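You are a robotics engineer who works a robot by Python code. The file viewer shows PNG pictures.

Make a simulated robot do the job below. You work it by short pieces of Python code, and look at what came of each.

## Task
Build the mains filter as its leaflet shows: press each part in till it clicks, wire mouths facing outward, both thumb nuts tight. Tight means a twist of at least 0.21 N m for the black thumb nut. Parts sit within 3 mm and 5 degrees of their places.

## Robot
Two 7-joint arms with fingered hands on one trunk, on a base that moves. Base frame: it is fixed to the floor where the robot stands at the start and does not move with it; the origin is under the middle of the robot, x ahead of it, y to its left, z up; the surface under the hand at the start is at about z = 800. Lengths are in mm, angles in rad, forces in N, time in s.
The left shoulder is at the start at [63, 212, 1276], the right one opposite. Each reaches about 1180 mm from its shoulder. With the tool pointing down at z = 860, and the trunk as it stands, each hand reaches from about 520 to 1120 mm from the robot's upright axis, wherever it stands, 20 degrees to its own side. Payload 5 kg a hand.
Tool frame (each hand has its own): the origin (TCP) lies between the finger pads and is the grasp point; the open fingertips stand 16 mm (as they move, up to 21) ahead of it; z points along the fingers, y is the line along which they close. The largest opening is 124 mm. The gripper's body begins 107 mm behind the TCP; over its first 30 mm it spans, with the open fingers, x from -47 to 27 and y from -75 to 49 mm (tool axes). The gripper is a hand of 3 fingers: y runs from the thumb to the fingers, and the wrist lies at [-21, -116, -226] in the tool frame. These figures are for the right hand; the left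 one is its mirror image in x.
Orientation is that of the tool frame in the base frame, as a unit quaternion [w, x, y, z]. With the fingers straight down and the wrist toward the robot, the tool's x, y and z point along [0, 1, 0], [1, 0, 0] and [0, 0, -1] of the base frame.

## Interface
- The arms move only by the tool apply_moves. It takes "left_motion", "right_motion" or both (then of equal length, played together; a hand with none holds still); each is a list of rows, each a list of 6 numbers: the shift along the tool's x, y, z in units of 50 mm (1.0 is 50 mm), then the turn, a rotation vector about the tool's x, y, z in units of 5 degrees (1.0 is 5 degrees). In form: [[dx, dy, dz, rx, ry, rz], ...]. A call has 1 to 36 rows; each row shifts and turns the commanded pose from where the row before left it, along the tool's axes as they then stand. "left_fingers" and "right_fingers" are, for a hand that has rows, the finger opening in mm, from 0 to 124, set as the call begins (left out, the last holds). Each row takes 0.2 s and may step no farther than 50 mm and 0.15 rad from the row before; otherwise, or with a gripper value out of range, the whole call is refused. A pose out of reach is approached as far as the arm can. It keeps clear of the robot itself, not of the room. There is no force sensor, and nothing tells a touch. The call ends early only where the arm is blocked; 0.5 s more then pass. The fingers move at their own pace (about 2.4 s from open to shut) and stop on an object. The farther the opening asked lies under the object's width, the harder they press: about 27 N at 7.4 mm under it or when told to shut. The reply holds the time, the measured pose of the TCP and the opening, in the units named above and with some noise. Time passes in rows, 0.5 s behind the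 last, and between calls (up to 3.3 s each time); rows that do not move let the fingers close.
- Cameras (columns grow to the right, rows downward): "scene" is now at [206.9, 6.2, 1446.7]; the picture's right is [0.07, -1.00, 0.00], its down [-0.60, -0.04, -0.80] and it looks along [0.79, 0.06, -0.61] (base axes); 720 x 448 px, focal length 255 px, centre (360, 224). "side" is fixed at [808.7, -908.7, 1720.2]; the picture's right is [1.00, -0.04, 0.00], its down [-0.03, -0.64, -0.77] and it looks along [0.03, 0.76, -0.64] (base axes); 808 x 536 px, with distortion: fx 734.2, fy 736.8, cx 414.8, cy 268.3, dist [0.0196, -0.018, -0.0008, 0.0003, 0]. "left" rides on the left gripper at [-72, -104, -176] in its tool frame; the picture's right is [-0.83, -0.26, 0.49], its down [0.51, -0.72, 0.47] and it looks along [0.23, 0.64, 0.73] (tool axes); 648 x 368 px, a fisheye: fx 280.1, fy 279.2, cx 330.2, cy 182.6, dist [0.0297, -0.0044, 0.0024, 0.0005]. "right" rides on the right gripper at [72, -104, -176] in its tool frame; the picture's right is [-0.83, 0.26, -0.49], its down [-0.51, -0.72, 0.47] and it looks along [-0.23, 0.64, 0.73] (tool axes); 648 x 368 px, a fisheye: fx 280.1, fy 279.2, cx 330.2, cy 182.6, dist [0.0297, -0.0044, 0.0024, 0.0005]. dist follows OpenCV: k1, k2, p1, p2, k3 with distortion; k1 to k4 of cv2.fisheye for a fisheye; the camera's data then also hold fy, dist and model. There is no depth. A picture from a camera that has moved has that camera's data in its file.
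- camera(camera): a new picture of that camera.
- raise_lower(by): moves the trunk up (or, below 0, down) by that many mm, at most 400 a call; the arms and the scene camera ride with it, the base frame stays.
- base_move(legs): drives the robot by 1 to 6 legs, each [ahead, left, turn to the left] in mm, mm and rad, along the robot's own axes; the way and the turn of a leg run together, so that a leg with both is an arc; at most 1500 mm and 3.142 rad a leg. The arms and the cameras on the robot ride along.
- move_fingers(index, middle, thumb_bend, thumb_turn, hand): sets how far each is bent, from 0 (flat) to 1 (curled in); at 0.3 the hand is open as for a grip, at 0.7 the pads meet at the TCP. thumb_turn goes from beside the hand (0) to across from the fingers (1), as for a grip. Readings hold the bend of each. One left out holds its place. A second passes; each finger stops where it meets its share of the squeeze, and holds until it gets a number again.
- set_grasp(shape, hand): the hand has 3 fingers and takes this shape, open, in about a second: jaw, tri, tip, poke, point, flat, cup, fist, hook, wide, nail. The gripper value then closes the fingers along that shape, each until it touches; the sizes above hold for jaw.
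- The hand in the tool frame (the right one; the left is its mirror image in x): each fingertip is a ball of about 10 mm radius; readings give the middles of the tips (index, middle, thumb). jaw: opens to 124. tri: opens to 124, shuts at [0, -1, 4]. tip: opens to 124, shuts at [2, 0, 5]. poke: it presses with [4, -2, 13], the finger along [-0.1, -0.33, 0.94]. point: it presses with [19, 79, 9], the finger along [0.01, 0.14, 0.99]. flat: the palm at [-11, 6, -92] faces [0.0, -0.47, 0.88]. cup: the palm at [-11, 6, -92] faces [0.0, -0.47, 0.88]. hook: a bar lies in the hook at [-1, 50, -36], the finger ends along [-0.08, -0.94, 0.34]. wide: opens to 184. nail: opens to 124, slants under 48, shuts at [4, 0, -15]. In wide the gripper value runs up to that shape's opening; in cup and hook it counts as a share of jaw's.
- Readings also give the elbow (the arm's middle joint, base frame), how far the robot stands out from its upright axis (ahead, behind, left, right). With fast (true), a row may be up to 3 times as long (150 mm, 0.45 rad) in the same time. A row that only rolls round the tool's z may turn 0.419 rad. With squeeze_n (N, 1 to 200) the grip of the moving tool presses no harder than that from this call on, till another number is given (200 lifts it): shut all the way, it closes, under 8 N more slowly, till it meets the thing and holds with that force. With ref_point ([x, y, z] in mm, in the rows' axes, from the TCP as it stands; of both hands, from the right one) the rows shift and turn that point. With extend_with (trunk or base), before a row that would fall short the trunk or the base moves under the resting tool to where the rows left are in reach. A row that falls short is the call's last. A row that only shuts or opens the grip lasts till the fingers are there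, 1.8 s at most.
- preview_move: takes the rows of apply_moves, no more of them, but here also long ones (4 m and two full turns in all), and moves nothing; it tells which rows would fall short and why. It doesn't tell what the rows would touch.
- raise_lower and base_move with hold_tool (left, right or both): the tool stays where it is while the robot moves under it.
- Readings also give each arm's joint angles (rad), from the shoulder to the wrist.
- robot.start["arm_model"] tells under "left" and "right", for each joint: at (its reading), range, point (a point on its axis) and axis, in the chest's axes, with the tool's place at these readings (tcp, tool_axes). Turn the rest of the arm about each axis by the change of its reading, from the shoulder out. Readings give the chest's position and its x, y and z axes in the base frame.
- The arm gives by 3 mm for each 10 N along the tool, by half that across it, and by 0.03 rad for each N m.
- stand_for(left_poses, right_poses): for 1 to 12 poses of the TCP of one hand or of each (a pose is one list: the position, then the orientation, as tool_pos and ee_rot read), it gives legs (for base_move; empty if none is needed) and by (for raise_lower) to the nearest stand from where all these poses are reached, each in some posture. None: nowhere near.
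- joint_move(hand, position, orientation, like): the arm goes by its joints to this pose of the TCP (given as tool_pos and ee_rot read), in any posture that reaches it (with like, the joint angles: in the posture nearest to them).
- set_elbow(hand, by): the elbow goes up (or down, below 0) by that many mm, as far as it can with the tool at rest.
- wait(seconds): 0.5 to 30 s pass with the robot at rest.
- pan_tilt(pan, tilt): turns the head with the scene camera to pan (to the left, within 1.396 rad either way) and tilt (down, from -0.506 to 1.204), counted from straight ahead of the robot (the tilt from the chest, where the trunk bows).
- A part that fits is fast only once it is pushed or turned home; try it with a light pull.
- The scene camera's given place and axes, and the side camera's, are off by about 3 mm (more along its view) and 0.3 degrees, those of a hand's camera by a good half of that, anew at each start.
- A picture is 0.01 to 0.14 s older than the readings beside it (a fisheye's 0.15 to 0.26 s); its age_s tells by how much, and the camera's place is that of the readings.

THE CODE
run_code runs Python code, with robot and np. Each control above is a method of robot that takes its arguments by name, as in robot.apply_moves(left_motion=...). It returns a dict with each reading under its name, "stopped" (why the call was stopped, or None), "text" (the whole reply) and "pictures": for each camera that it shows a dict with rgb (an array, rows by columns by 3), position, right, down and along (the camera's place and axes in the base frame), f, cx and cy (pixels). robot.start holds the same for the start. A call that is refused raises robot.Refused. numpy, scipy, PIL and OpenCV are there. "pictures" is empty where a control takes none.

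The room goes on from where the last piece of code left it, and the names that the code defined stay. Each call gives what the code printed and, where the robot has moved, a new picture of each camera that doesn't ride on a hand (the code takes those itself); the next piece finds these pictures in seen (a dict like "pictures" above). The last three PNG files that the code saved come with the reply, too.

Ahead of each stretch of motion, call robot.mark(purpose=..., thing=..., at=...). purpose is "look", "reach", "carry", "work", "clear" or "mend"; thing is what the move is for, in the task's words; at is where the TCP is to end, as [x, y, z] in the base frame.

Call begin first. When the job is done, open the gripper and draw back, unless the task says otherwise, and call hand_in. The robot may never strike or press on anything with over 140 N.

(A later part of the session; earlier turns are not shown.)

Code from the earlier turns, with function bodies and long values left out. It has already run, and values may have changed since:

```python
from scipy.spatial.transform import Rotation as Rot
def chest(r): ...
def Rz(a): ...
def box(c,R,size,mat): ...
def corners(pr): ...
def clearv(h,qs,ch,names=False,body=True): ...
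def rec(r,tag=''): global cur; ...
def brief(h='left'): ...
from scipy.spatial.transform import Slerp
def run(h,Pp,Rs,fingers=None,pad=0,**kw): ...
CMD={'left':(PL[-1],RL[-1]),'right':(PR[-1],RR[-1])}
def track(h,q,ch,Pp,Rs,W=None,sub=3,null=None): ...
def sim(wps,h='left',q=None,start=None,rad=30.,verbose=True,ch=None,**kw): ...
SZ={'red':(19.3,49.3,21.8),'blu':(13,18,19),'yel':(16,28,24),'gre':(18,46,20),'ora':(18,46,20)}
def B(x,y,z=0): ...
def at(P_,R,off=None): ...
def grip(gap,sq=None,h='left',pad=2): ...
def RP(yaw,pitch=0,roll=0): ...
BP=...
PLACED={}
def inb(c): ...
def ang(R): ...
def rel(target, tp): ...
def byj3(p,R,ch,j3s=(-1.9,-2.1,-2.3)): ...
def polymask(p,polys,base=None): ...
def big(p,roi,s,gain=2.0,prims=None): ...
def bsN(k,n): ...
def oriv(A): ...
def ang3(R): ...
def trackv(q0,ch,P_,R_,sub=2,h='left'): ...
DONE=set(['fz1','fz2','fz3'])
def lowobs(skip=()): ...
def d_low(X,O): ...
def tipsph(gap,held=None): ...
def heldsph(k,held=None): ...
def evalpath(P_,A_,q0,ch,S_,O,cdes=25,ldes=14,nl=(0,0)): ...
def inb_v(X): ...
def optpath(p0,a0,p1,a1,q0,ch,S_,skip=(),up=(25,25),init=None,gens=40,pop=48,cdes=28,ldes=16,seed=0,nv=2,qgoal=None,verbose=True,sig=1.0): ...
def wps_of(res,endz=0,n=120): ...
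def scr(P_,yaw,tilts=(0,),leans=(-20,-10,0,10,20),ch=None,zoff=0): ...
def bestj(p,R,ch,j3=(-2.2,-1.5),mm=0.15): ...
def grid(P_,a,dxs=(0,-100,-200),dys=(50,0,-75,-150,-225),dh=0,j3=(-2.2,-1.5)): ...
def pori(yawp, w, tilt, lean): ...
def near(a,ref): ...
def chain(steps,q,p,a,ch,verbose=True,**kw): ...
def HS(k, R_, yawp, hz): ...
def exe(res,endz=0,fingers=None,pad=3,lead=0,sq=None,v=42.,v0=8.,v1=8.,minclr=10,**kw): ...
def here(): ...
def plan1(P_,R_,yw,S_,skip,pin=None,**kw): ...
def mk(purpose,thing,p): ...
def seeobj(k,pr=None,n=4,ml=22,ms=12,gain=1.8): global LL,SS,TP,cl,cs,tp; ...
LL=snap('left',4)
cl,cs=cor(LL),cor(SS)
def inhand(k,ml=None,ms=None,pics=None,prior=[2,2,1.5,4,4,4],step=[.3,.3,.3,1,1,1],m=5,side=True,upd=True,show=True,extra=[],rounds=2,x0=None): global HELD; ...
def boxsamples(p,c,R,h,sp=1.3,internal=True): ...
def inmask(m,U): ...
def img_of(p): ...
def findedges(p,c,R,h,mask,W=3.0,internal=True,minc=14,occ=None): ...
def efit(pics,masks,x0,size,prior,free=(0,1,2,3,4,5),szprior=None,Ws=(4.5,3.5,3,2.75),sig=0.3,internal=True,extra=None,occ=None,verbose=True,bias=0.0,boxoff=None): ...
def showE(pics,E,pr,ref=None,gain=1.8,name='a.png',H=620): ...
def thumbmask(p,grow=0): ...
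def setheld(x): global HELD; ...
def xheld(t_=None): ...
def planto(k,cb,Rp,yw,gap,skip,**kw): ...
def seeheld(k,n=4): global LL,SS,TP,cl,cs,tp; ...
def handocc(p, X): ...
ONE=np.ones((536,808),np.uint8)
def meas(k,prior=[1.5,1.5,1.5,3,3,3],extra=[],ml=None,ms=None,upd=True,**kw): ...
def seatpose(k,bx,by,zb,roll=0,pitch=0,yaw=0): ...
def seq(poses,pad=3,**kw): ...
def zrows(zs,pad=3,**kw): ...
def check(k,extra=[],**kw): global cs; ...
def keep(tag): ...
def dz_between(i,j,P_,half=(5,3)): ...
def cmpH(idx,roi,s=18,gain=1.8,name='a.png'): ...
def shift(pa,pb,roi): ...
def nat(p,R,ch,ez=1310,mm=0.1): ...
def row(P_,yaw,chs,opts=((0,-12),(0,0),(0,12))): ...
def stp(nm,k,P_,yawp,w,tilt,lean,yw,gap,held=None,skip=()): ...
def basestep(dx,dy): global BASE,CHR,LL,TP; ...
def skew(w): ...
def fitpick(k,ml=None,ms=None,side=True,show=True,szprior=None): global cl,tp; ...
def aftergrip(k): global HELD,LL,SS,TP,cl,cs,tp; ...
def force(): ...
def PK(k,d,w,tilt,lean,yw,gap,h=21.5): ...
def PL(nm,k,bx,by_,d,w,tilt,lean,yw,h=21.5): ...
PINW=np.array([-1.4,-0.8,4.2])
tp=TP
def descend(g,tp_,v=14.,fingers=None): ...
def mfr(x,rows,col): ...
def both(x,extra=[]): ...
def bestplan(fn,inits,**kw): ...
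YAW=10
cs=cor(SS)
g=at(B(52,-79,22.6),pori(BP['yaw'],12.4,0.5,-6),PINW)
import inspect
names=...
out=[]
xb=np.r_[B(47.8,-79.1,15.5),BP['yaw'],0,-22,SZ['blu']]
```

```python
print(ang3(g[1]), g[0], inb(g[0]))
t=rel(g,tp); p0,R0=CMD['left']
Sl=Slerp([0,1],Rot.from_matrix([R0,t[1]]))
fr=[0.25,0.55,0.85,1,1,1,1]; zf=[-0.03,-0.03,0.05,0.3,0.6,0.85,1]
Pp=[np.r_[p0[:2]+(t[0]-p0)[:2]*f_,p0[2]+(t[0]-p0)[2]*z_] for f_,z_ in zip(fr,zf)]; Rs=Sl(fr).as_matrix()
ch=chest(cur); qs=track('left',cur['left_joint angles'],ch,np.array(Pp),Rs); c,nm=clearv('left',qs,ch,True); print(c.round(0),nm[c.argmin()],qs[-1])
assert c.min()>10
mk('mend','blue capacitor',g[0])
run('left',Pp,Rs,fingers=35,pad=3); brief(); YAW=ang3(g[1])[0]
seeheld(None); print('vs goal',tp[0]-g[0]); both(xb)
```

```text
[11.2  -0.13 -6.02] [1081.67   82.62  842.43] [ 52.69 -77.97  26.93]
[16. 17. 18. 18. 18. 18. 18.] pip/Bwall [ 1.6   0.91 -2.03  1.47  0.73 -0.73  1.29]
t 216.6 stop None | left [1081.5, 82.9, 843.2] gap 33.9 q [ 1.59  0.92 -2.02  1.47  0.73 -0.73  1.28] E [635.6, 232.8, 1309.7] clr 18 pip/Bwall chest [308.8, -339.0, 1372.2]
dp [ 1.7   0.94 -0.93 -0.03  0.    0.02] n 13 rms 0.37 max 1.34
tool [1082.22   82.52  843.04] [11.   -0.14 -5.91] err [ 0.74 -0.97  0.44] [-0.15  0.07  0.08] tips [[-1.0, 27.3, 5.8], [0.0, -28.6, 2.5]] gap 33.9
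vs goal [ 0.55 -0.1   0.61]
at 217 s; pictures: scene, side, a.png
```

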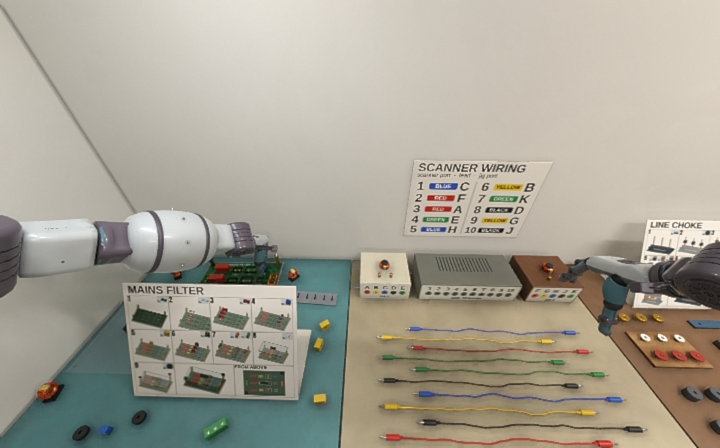

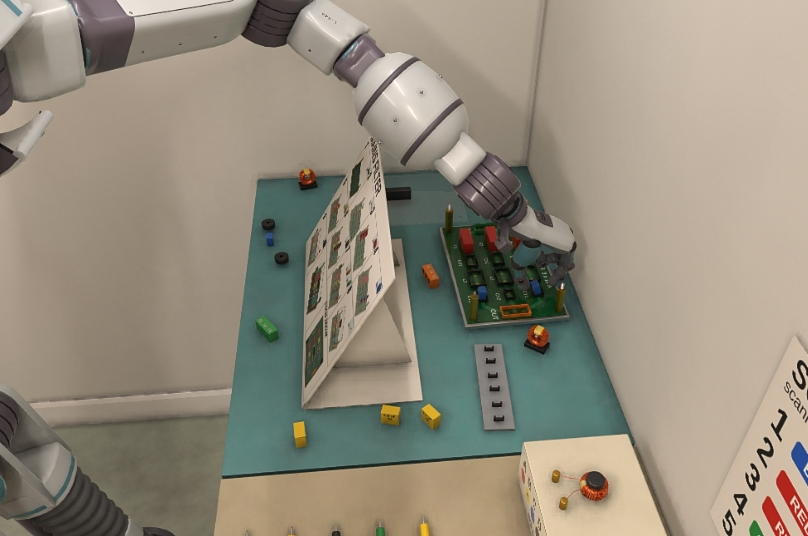

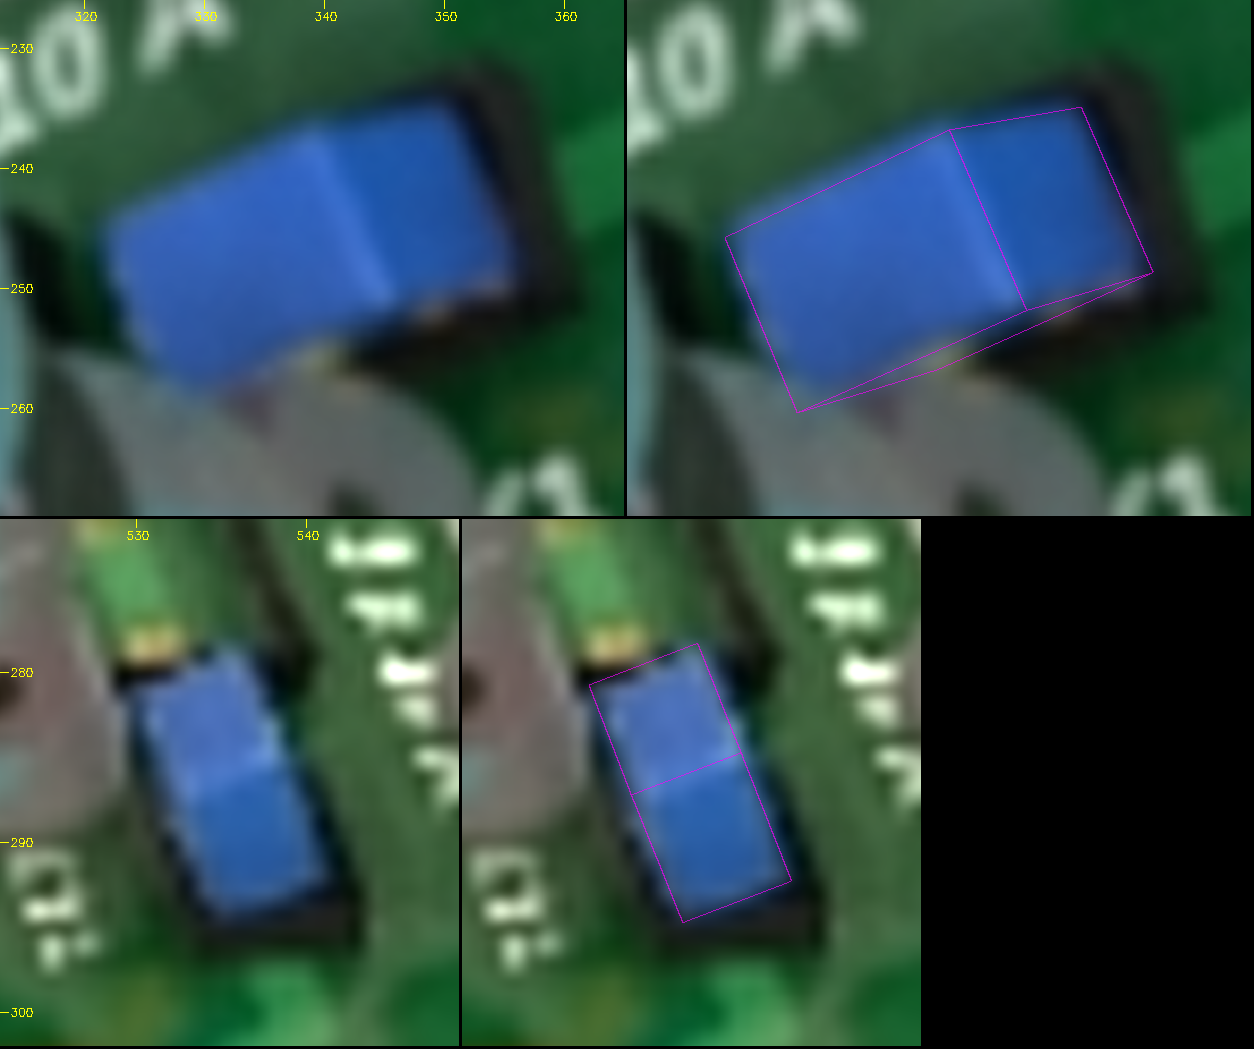

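```python
p0,R0=CMD['left']
run('left',[p0+[-0.3,0,-0.6]],[R0],fingers=0,pad=6,squeeze_n=13); brief()
seeheld(None); print('vs goal',tp[0]-g[0])
xb=np.r_[B(52,-79,3.8+10.4),BP['yaw'],0,0,SZ['blu']]
both(xb)
```

```text
t 219.4 stop None | left [1081.1, 82.3, 841.5] gap 9.8 q [ 1.59  0.92 -2.02  1.47  0.73 -0.74  1.28] E [635.6, 232.8, 1309.7] clr 19 pip/Bwall chest [308.6, -339.1, 1372.2]
dp [ 1.65  1.15  1.13  0.   -0.    0.11] n 14 rms 0.34 max 1.24
tool [1080.76   82.61  842.66] [11.03 -0.04 -5.86] err [-0.42 -0.88  0.66] [-0.11  0.17  0.12] tips [[-4.1, 7.6, 4.6], [-0.7, -21.2, 3.0]] gap 9.8
vs goal [-0.91 -0.01  0.24]
at 219 s; pictures: scene, side, a.png
```

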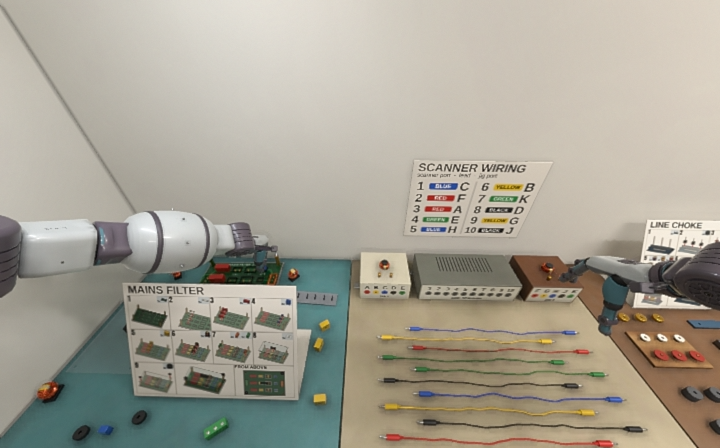

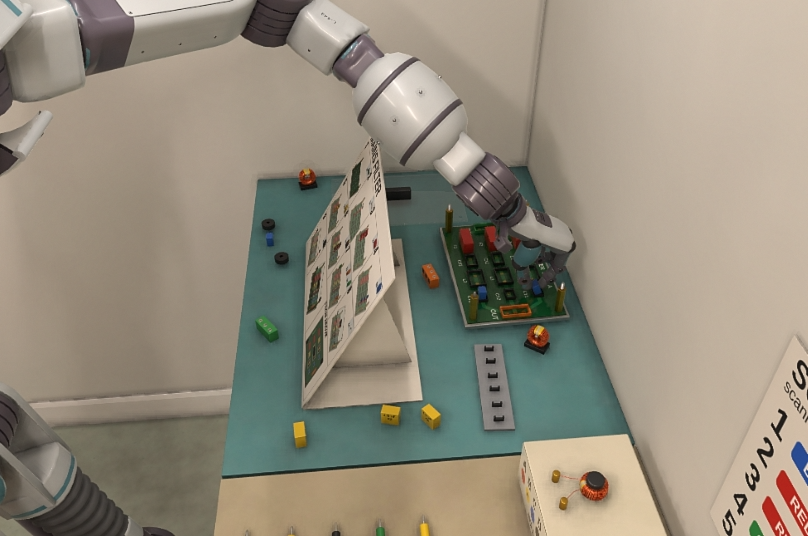

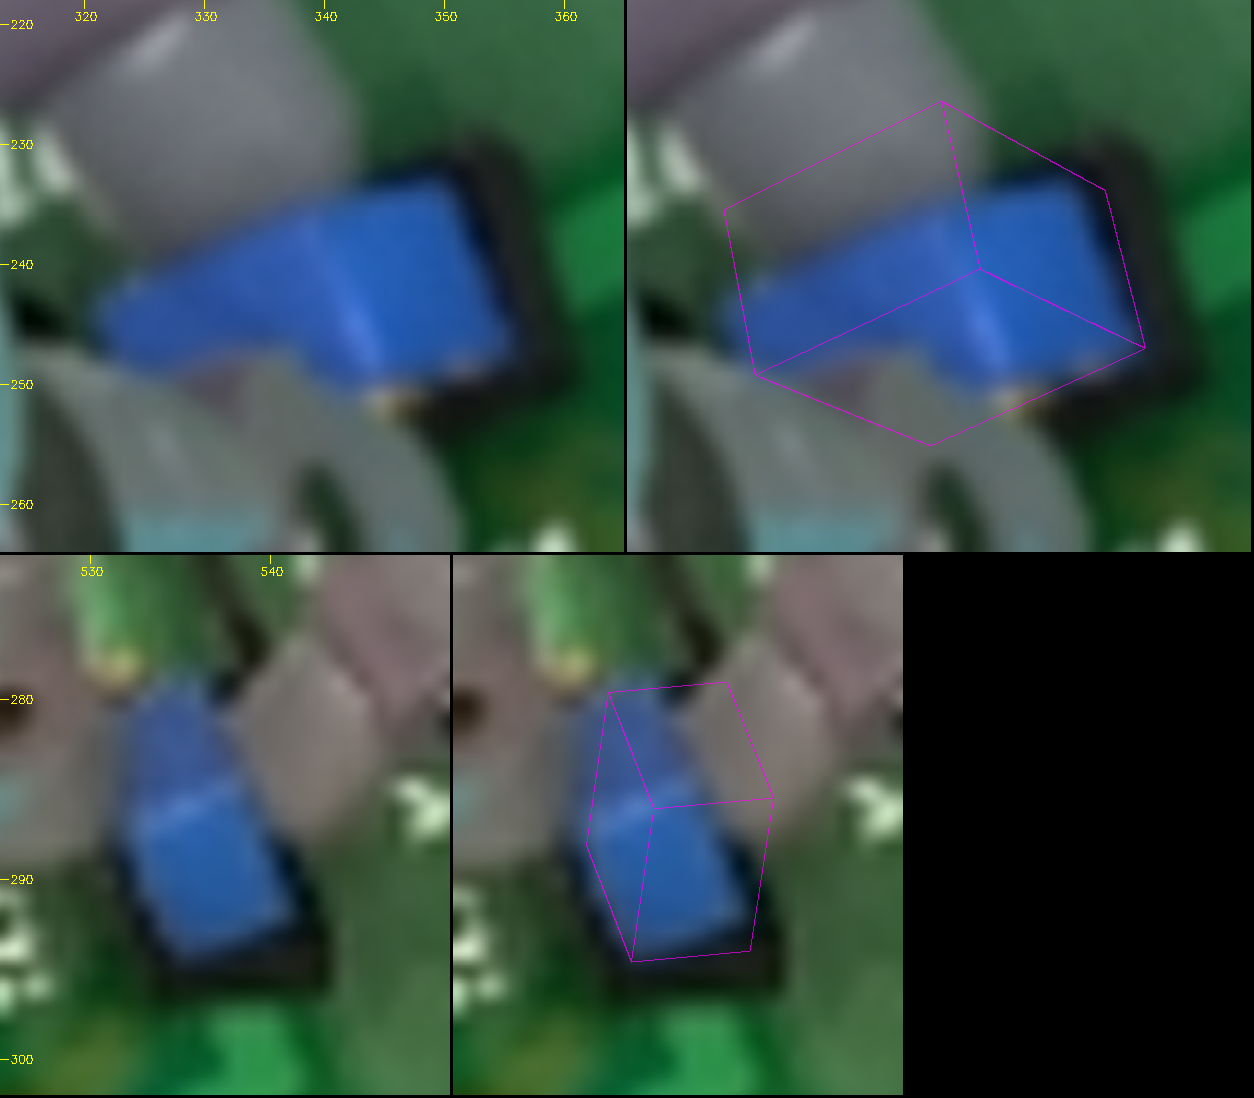

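```python
p0,R0=CMD['left']; exb=Rz(BP['yaw'])@[1,0,0]
Pp=[p0+exb*s+[0,0,z] for s,z in [(0,0),(0.5,0),(2,0),(3.8,0),(5.3,0),(6.3,0)]]
qs=track('left',cur['left_joint angles'],chest(cur),np.array(Pp),np.array([R0]*len(Pp))); c,nm=clearv('left',qs,chest(cur),True); print(c.round(0),nm[c.argmin()])
assert c.min()>10
mk('mend','blue capacitor',Pp[-1])
run('left',Pp,[R0]*len(Pp),fingers=21,pad=3); brief()
seeheld(None); print('tool in board',inb(tp[0]))
both(xb)
```

```text
[19. 18. 17. 15. 13. 12.] pip/Bwall
t 222.2 stop None | left [1087.1, 83.6, 840.8] gap 21.7 q [ 1.59  0.91 -2.01  1.45  0.74 -0.73  1.27] E [642.9, 232.0, 1304.5] clr 12 pip/Bwall chest [308.8, -339.0, 1372.2]
dp [ 1.77 -0.09 -0.24 -0.03 -0.    0.07] n 13 rms 0.33 max 1.06
tool [1087.83   83.37  841.61] [11.   -0.11 -5.87] err [ 0.37 -0.69 -0.4 ] [-0.15  0.11  0.11] tips [[-1.4, 20.2, 4.4], [-0.2, -20.5, 3.3]] gap 21.7
tool in board [ 58.89 -77.78  26.11]
at 222 s; pictures: scene, side, a.png
```

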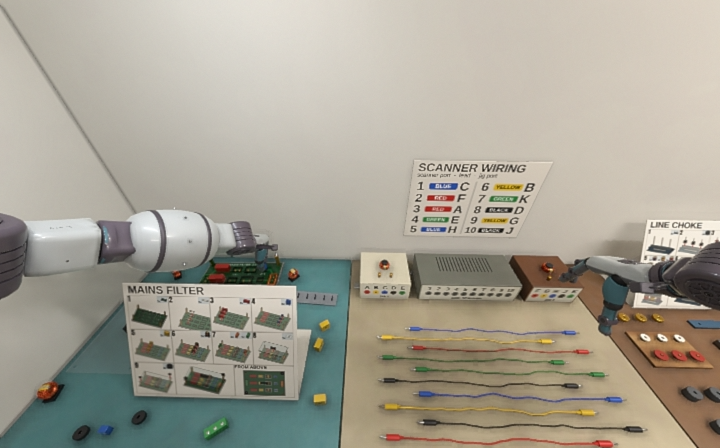

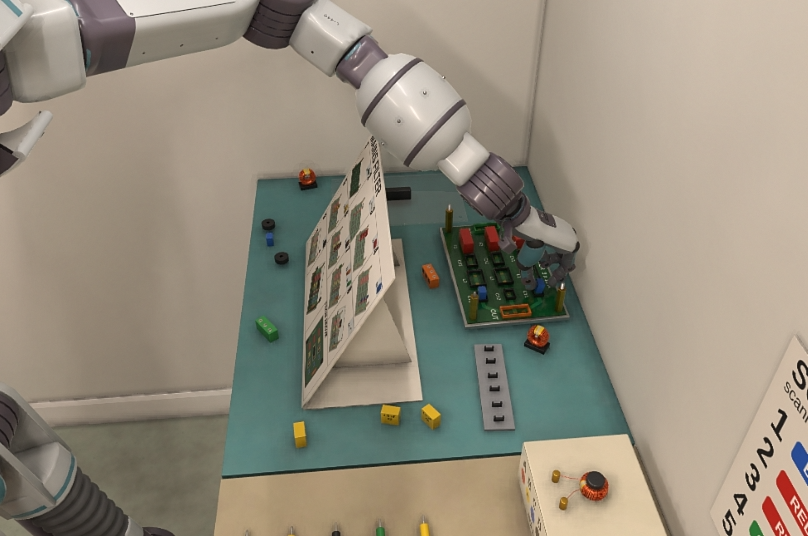

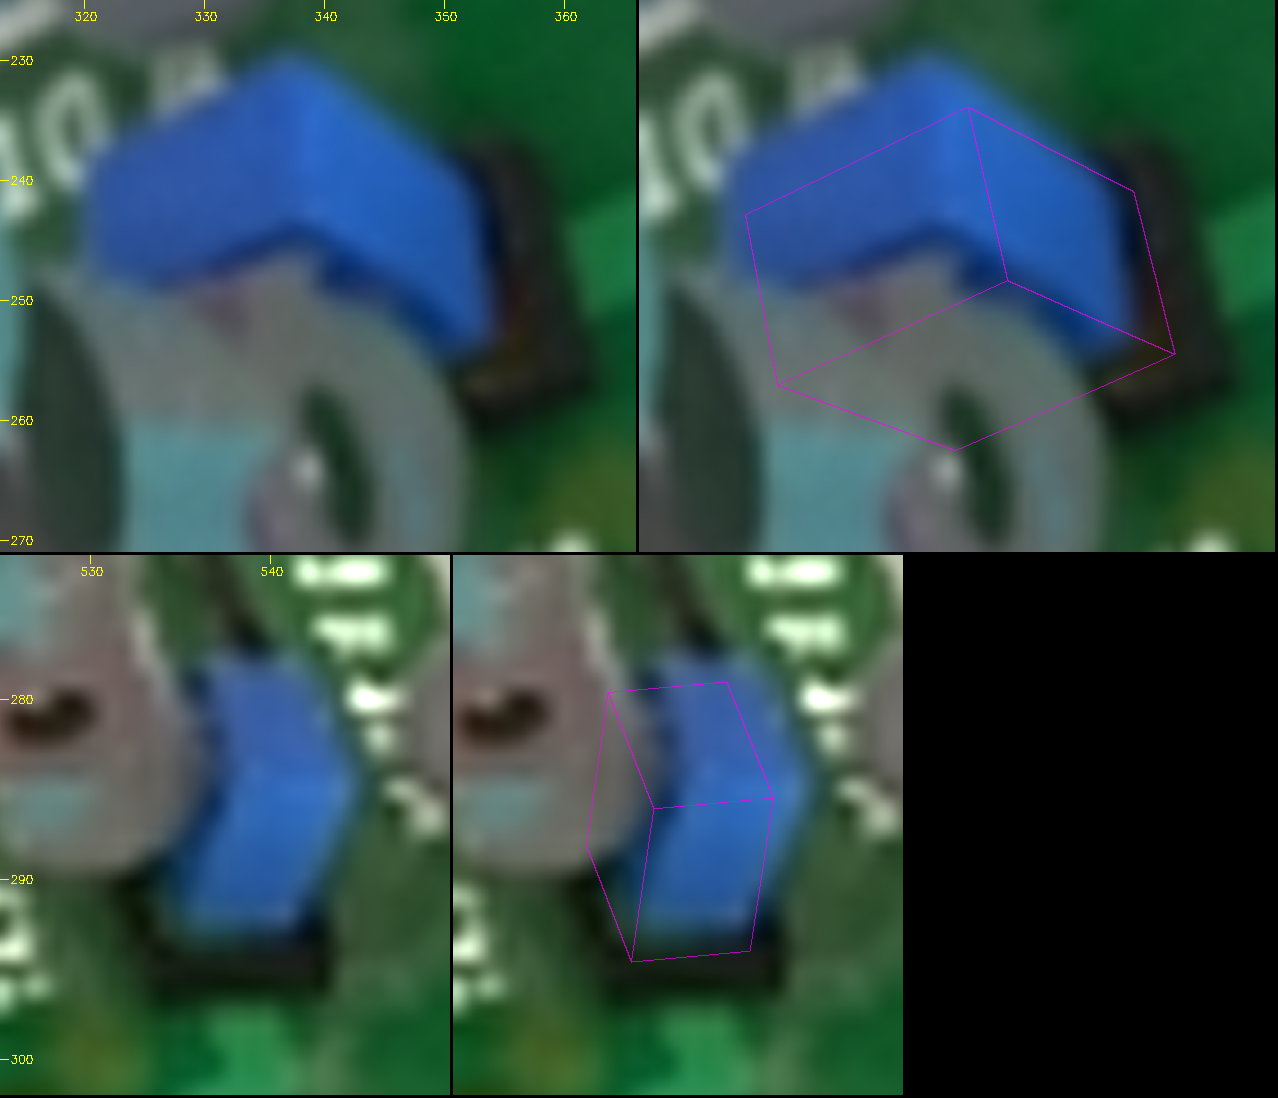

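```python
x0=np.r_[B(53.8,-79,16),BP['yaw'],0,5]
ml=polymask(LL,[[(300,246),(322,248),(330,246),(338,244),(343,248),(352,254),(352,290),(300,290)]])
x,E,sd=efit([cl,cs],[ml,ONE],x0,SZ['blu'],[2,2,2,5,5,8],occ=handocc)
print('board',inb(x[:3]),ang(RP(*x[3:6])),sd)
pr=[box(x[:3],RP(*x[3:6]),x[6:],'p')]; showE([cl,cs],E,pr,ref=pr)
for c_ in corners(pr[0]): print(inb(c_))
```

```text
efit [1083.28   82.37  832.43    5.78    1.85    7.97   12.4    17.9    20.8 ] 
   d [0.41 0.68 0.93 0.57 1.85 2.97 0.   0.   0.  ] sd [0.58 0.63 1.04 2.3  1.82 2.68] n [35, 16] mad [0.09, 0.24]
board [ 54.27 -78.36  16.93] [0.57 1.85 7.97] [0.58 0.63 1.04 2.3  1.82 2.68 0.   0.   0.  ]
[ 46.78 -87.08   7.21]
[ 49.67 -87.72  27.79]
[ 46.6  -69.19   7.78]
[ 49.49 -69.83  28.37]
[ 59.06 -86.9    5.49]
[ 61.95 -87.54  26.07]
[ 58.88 -69.01   6.06]
[ 61.77 -69.65  26.65]
at 222 s; pictures: a.png
```

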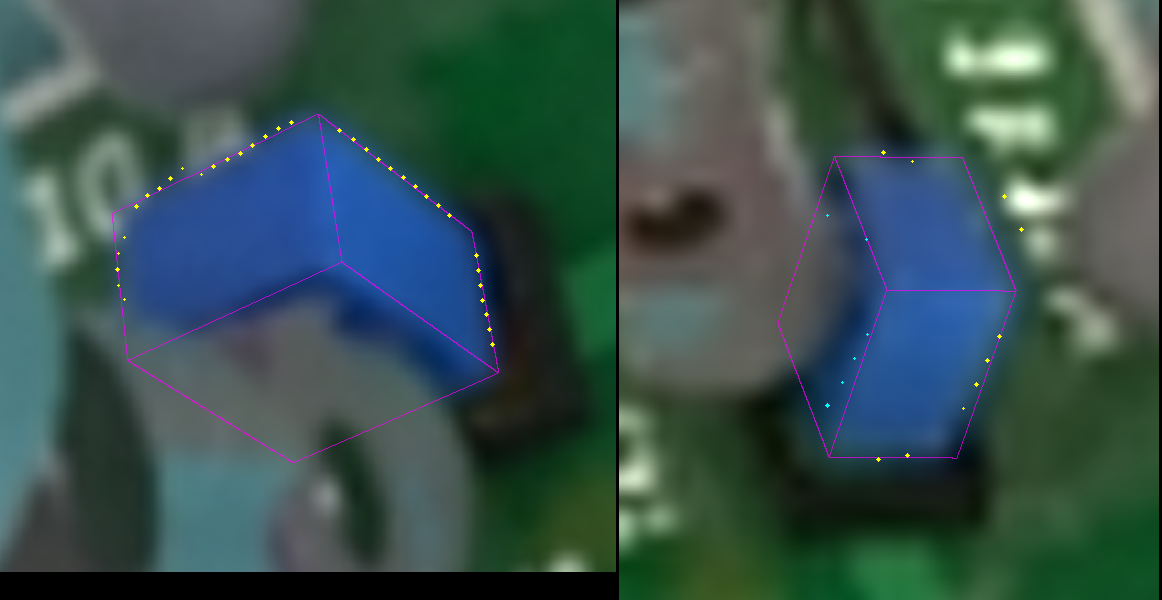

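```python
g=at(B(52,-79,4.3+24.6-4.3),pori(BP['yaw'],12.4,0.5,-6),PINW); print(inb(g[0]))
t=rel(g,tp); p0,R0=CMD['left']; d_=t[0]-p0
Pp=[p0+d_*[a,a,b] for a,b in [(0.25,0),(0.6,0.3),(0.88,0.7),(1,1)]]
mk('mend','blue capacitor',g[0])
run('left',Pp,[t[1]]*4,pad=3); brief()
seeheld(None); print('tool in board',inb(tp[0]))
x0=np.r_[B(52.3,-79,15.2),BP['yaw'],0,1]
x,E,sd=efit([cl,cs],[ml,ONE],x0,SZ['blu'],[2,2,2,5,5,8],occ=handocc)
print('board',inb(x[:3]),ang(RP(*x[3:6])),sd)
both(x)
```

```text
[ 52.69 -77.97  28.93]
t 223.7 stop None | left [1081.2, 82.8, 843.2] gap 21.7 q [ 1.6   0.91 -2.03  1.47  0.73 -0.73  1.29] E [638.0, 232.3, 1310.4] clr 18 pip/Bwall chest [307.9, -338.6, 1372.8]
dp [ 0.97  1.05  0.15  0.02 -0.    0.04] n 13 rms 0.36 max 1.26
tool [1081.87   82.2   844.96] [10.99 -0.11 -5.83] err [ 0.57 -1.11  0.14] [-0.36  0.13  0.3 ] tips [[-1.4, 20.2, 4.4], [-0.2, -20.5, 3.3]] gap 21.7
tool in board [ 52.85 -78.4   29.46]
efit [1083.28   82.35  832.53    3.24    1.79    6.11   12.4    17.9    20.8 ] 
   d [ 1.91  0.79  1.83 -1.97  1.79  5.11  0.    0.    0.  ] sd [0.54 0.58 0.97 2.36 1.75 2.27] n [52, 15] mad [0.2, 0.31]
board [ 54.27 -78.38  17.03] [-1.97  1.79  6.11] [0.54 0.58 0.97 2.36 1.75 2.27 0.   0.   0.  ]
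at 224 s; pictures: scene, side, a.png
```

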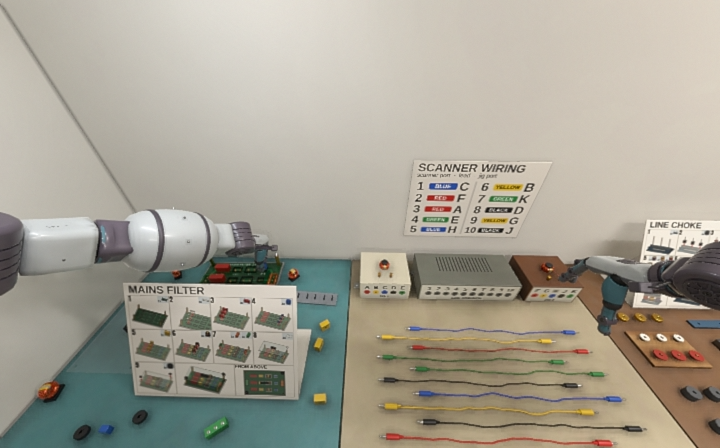

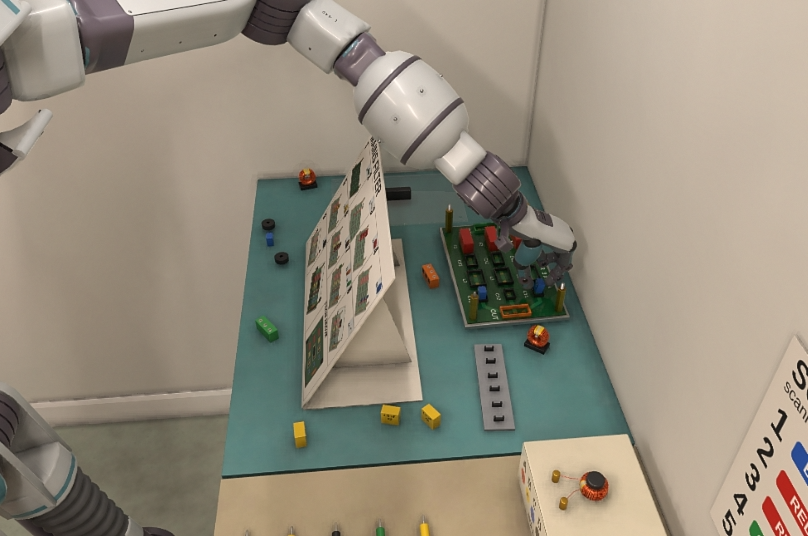

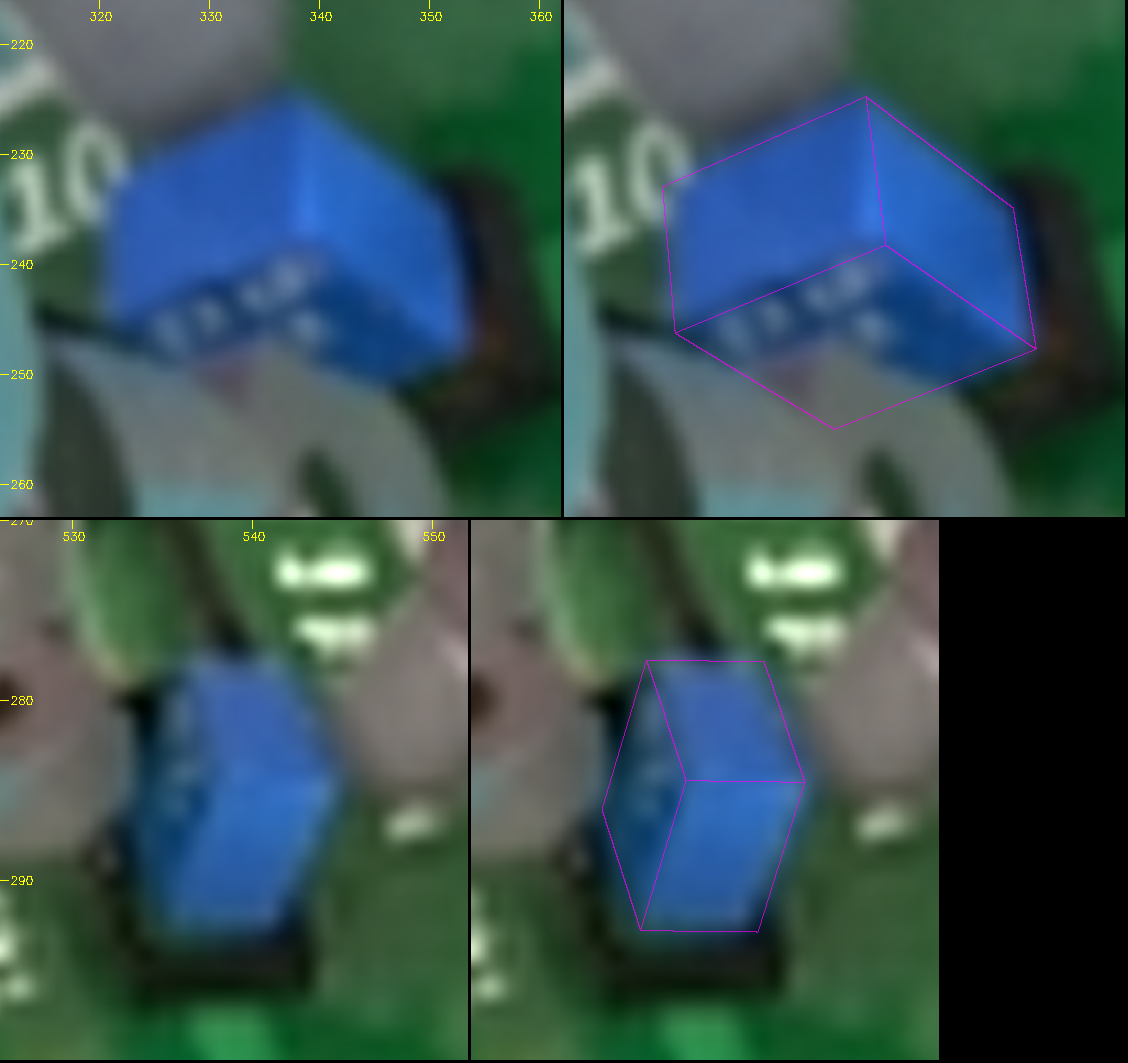

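```python
ch=chest(cur)
for tl,bx_,bz in [(0.5,55.2,26.3),(3,55.2,26.3),(5,55.2,26.3),(-2,52,19.7),(-4,52,19.7),(-6,52,19.7),(-4,52,12),(-6,52,12)]:
    for ln in (-6,-10):
        G=at(B(bx_,-78.6,bz),pori(BP['yaw'],12.4,tl,ln),PINW); t=rel(G,tp)
        qs=track('left',cur['left_joint angles'],ch,np.array([t[0]]*2),np.array([t[1]]*2)); c,nm=clearv('left',qs,ch,True); print(tl,ln,bx_,bz,c[-1].round(0),nm[-1],qs[-1])
```

```text
0.5 -6 55.2 26.3 16.0 pip/Bwall [ 1.6   0.91 -2.03  1.46  0.73 -0.74  1.29]
0.5 -10 55.2 26.3 15.0 pip/Bwall [ 1.61  0.88 -2.04  1.47  0.69 -0.81  1.3 ]
3 -6 55.2 26.3 14.0 pip/Bwall [ 1.62  0.89 -2.05  1.44  0.82 -0.75  1.22]
3 -10 55.2 26.3 14.0 pip/Bwall [ 1.62  0.87 -2.06  1.45  0.78 -0.81  1.24]
5 -6 55.2 26.3 13.0 pip/Bwall [ 1.63  0.88 -2.06  1.42  0.89 -0.75  1.17]
5 -10 55.2 26.3 12.0 pip/Bwall [ 1.63  0.86 -2.07  1.42  0.84 -0.81  1.18]
-2 -6 52 19.7 14.0 bulge/leaflet [ 1.57  0.92 -2.02  1.49  0.63 -0.74  1.37]
-2 -10 52 19.7 15.0 bulge/leaflet [ 1.58  0.9  -2.03  1.49  0.6  -0.81  1.38]
-4 -6 52 19.7 7.0 bulge/leaflet [ 1.56  0.93 -2.01  1.51  0.56 -0.74  1.42]
-4 -10 52 19.7 8.0 bulge/leaflet [ 1.57  0.91 -2.02  1.51  0.53 -0.81  1.43]
-6 -6 52 19.7 0.0 bulge/leaflet [ 1.55  0.94 -2.    1.52  0.49 -0.74  1.48]
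-6 -10 52 19.7 1.0 bulge/leaflet [ 1.55  0.92 -2.02  1.53  0.47 -0.82  1.48]
-4 -6 52 12 2.0 bulge/leaflet [ 1.55  0.93 -2.01  1.49  0.55 -0.73  1.43]
-4 -10 52 12 3.0 bulge/leaflet [ 1.56  0.9  -2.02  1.5   0.52 -0.8   1.44]
-6 -6 52 12 -5.0 bulge/leaflet [ 1.53  0.94 -2.    1.51  0.48 -0.74  1.49]
-6 -10 52 12 -4.0 bulge/leaflet [ 1.54  0.91 -2.02  1.52  0.46 -0.81  1.49]
at 224 s; pictures: none, as the robot has not moved
```

```python
g=at(B(55.1,-78.6,25.7),pori(BP['yaw']-0.5,12.4,5.5,-6),PINW); print(inb(g[0]))
t=rel(g,tp); p0,R0=CMD['left']; Sl=Slerp([0,1],Rot.from_matrix([R0,t[1]])); fr=[0.35,0.75,1]
mk('mend','blue capacitor',g[0])
run('left',[p0+(t[0]-p0)*f_ for f_ in fr],Sl(fr).as_matrix(),pad=1)
grip(0,sq=13,pad=1); brief()
xprev=x.copy()
seeheld(None); print('vs goal',tp[0]-g[0])
x,E,sd=efit([cl,cs],[thumbmask(LL),ONE],np.r_[B(54.27,-78.4,17.2),BP['yaw']-0.7,1.5,6.8],SZ['blu'],[1.5,1.5,1.5,3,3,4],occ=handocc)
setheld(x); both(x)
```

```text
[ 56.17 -77.58  29.95]
t 226.3 stop None | left [1084.5, 83.2, 844.6] gap 9.1 q [ 1.62  0.88 -2.05  1.41  0.91 -0.75  1.14] E [651.8, 222.5, 1316.4] clr 12 pip/Bwall chest [307.8, -338.6, 1372.8]
dp [ 0.44  1.26 -1.73 -0.04 -0.    0.11] n 13 rms 0.24 max 0.72
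tool [1084.55   83.35  845.09] [11.05  4.78 -6.82] err [ 0.02 -1.08 -0.22] [-0.04  0.07  0.05] tips [[-3.7, 14.2, 5.2], [-0.1, -14.5, 3.1]] gap 9.1
vs goal [-0.55  0.03 -0.36]
efit [1083.28   82.33  832.77    5.1     1.81    9.51   12.4    17.9    20.8 ] 
   d [-0.   -0.01  0.07  0.6   0.31  2.71  0.    0.    0.  ] sd [0.45 0.55 1.01 2.04 1.62 2.05] n [34, 17] mad [0.18, 0.35]
held [-2.23 -0.41 12.22] board [ 54.26 -78.41  17.27] [-0.1   1.81  9.51]
at 226 s; pictures: scene, side, a.png
```

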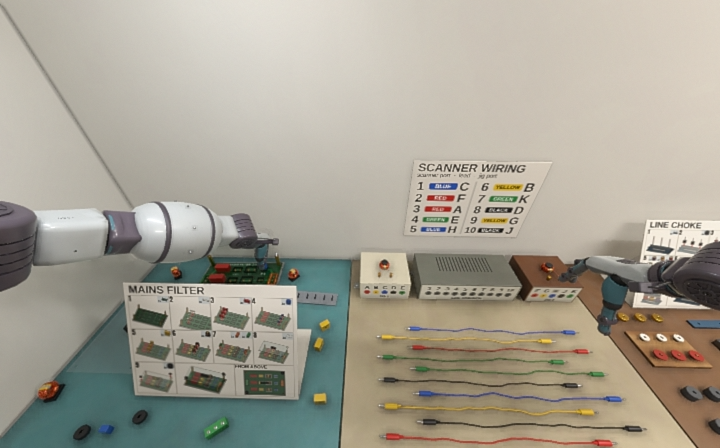

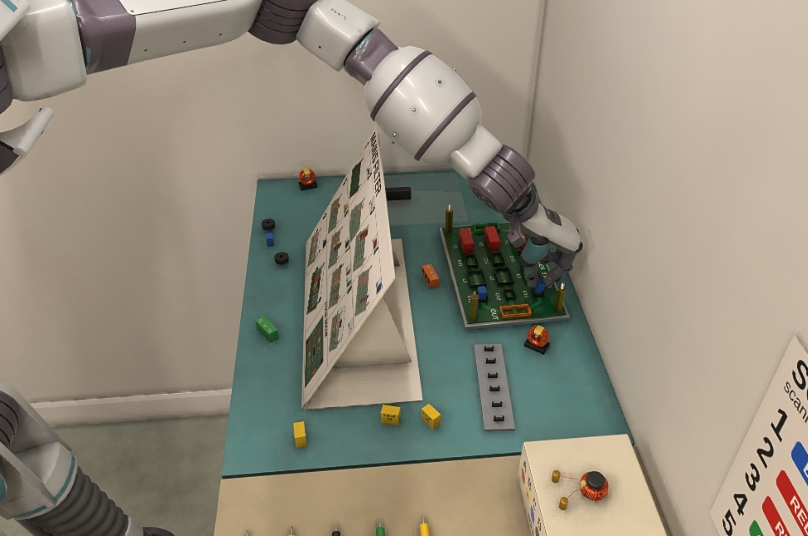

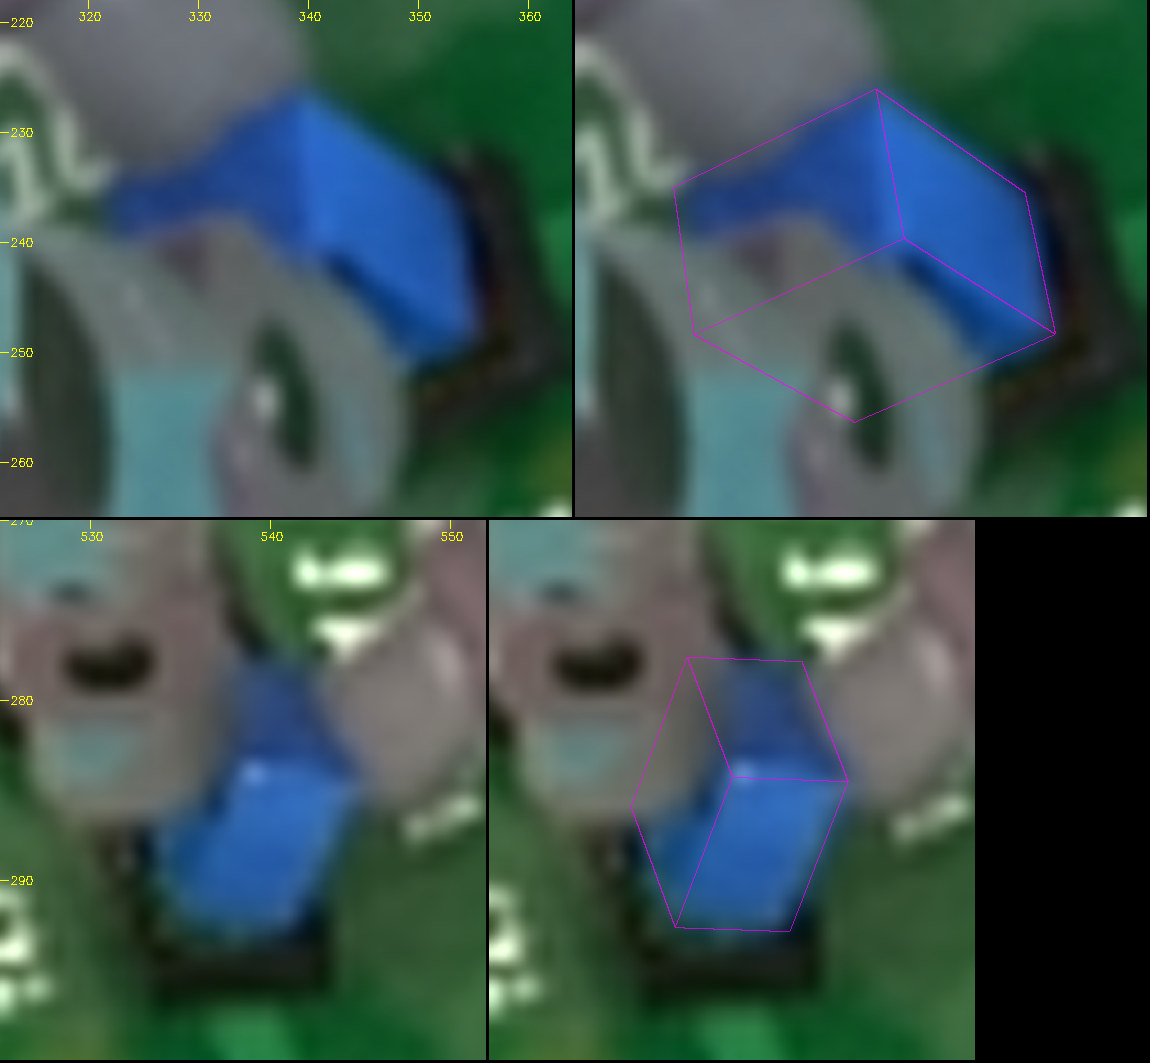

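```python
x[5]=8.5; setheld(x); RPYAW=BP['yaw']
ch=chest(cur)
for rl in (0,1.5,3):
    for zb in (6,0):
        G=seatpose('blue2',52,-78.9,zb,roll=rl,pitch=1); t=rel(G,tp)
        qs=track('left',cur['left_joint angles'],ch,np.array([t[0]]*2),np.array([t[1]]*2)); c,nm=clearv('left',qs,ch,True); print(rl,zb,ang3(G[1]),c[-1].round(0),nm[-1],qs[-1])
G=seatpose('blue2',52,-78.9,0,roll=1.5,pitch=1)
print(byj3(G[0],G[1],ch,(-2.0,-2.1,-2.2,-2.3)))
```

```text
held [-2.23 -0.41 12.22] board [ 54.26 -78.41  17.27] [-0.1   1.81  8.5 ]
0 6 [10.93 -3.6  -5.16] 15.0 bulge/leaflet [ 1.58  0.93 -2.03  1.5   0.61 -0.72  1.39]
0 0 [10.93 -3.6  -5.16] 11.0 bulge/leaflet [ 1.57  0.93 -2.03  1.49  0.6  -0.71  1.4 ]
1.5 6 [10.95 -2.1  -5.31] 20.0 pip/Bwall [ 1.59  0.93 -2.03  1.49  0.66 -0.72  1.34]
1.5 0 [10.95 -2.1  -5.31] 16.0 bulge/leaflet [ 1.58  0.92 -2.03  1.48  0.66 -0.72  1.35]
3 6 [10.97 -0.61 -5.46] 18.0 pip/Bwall [ 1.6   0.92 -2.03  1.47  0.72 -0.72  1.3 ]
3 0 [10.97 -0.61 -5.46] 18.0 pip/Bwall [ 1.59  0.91 -2.03  1.46  0.71 -0.72  1.31]
 13/ 20/ 20/ 20 1.5
at 226 s; pictures: none, as the robot has not moved
```

```python
mk('mend','blue capacitor',seatpose('blue2',52,-78.9,5.8,roll=1,pitch=0.5)[0])
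seq([seatpose('blue2',52.6,-78.3,7.6,roll=6.5,pitch=1.5),seatpose('blue2',52.3,-78.6,7.6,roll=3.5,pitch=1),seatpose('blue2',52,-78.8,7,roll=1.3,pitch=0.6),seatpose('blue2',52,-78.9,5.8,roll=1,pitch=0.5)]); brief()
x=check('blue2'); both(x); YAW=11
```

```text
t 227.9 stop None | left [1079.4, 84.2, 843.1] gap 9.7 q [ 1.57  0.93 -2.    1.49  0.66 -0.72  1.34] E [630.6, 238.2, 1304.1] clr 17 bulge/leaflet chest [307.7, -338.4, 1372.8]
dp [ 1.98  0.43  0.76  0.01 -0.    0.07] n 13 rms 0.32 max 1.08
tool [1081.03   82.97  844.11] [11.02 -2.25 -5.09] err [ 0.15 -0.83 -0.18] [ 0.02  0.37 -0.28] tips [[-3.4, 13.0, 4.4], [-0.2, -12.9, 2.7]] gap 9.7
part in board [ 52.27 -78.68  16.23] ang [0.07 0.79 1.33]
efit [1081.61   81.92  832.29    5.61    2.54    0.67   12.4    17.9    20.8 ] 
   d [ 0.29  0.05  0.55  0.34  1.74 -0.67  0.    0.    0.  ] sd [0.55 0.54 0.91 2.25 1.68 2.01] n [30, 13] mad [0.18, 0.25]
board [ 52.56 -78.66  16.79] [0.41 2.54 0.67]
at 228 s; pictures: scene, side, a.png
```

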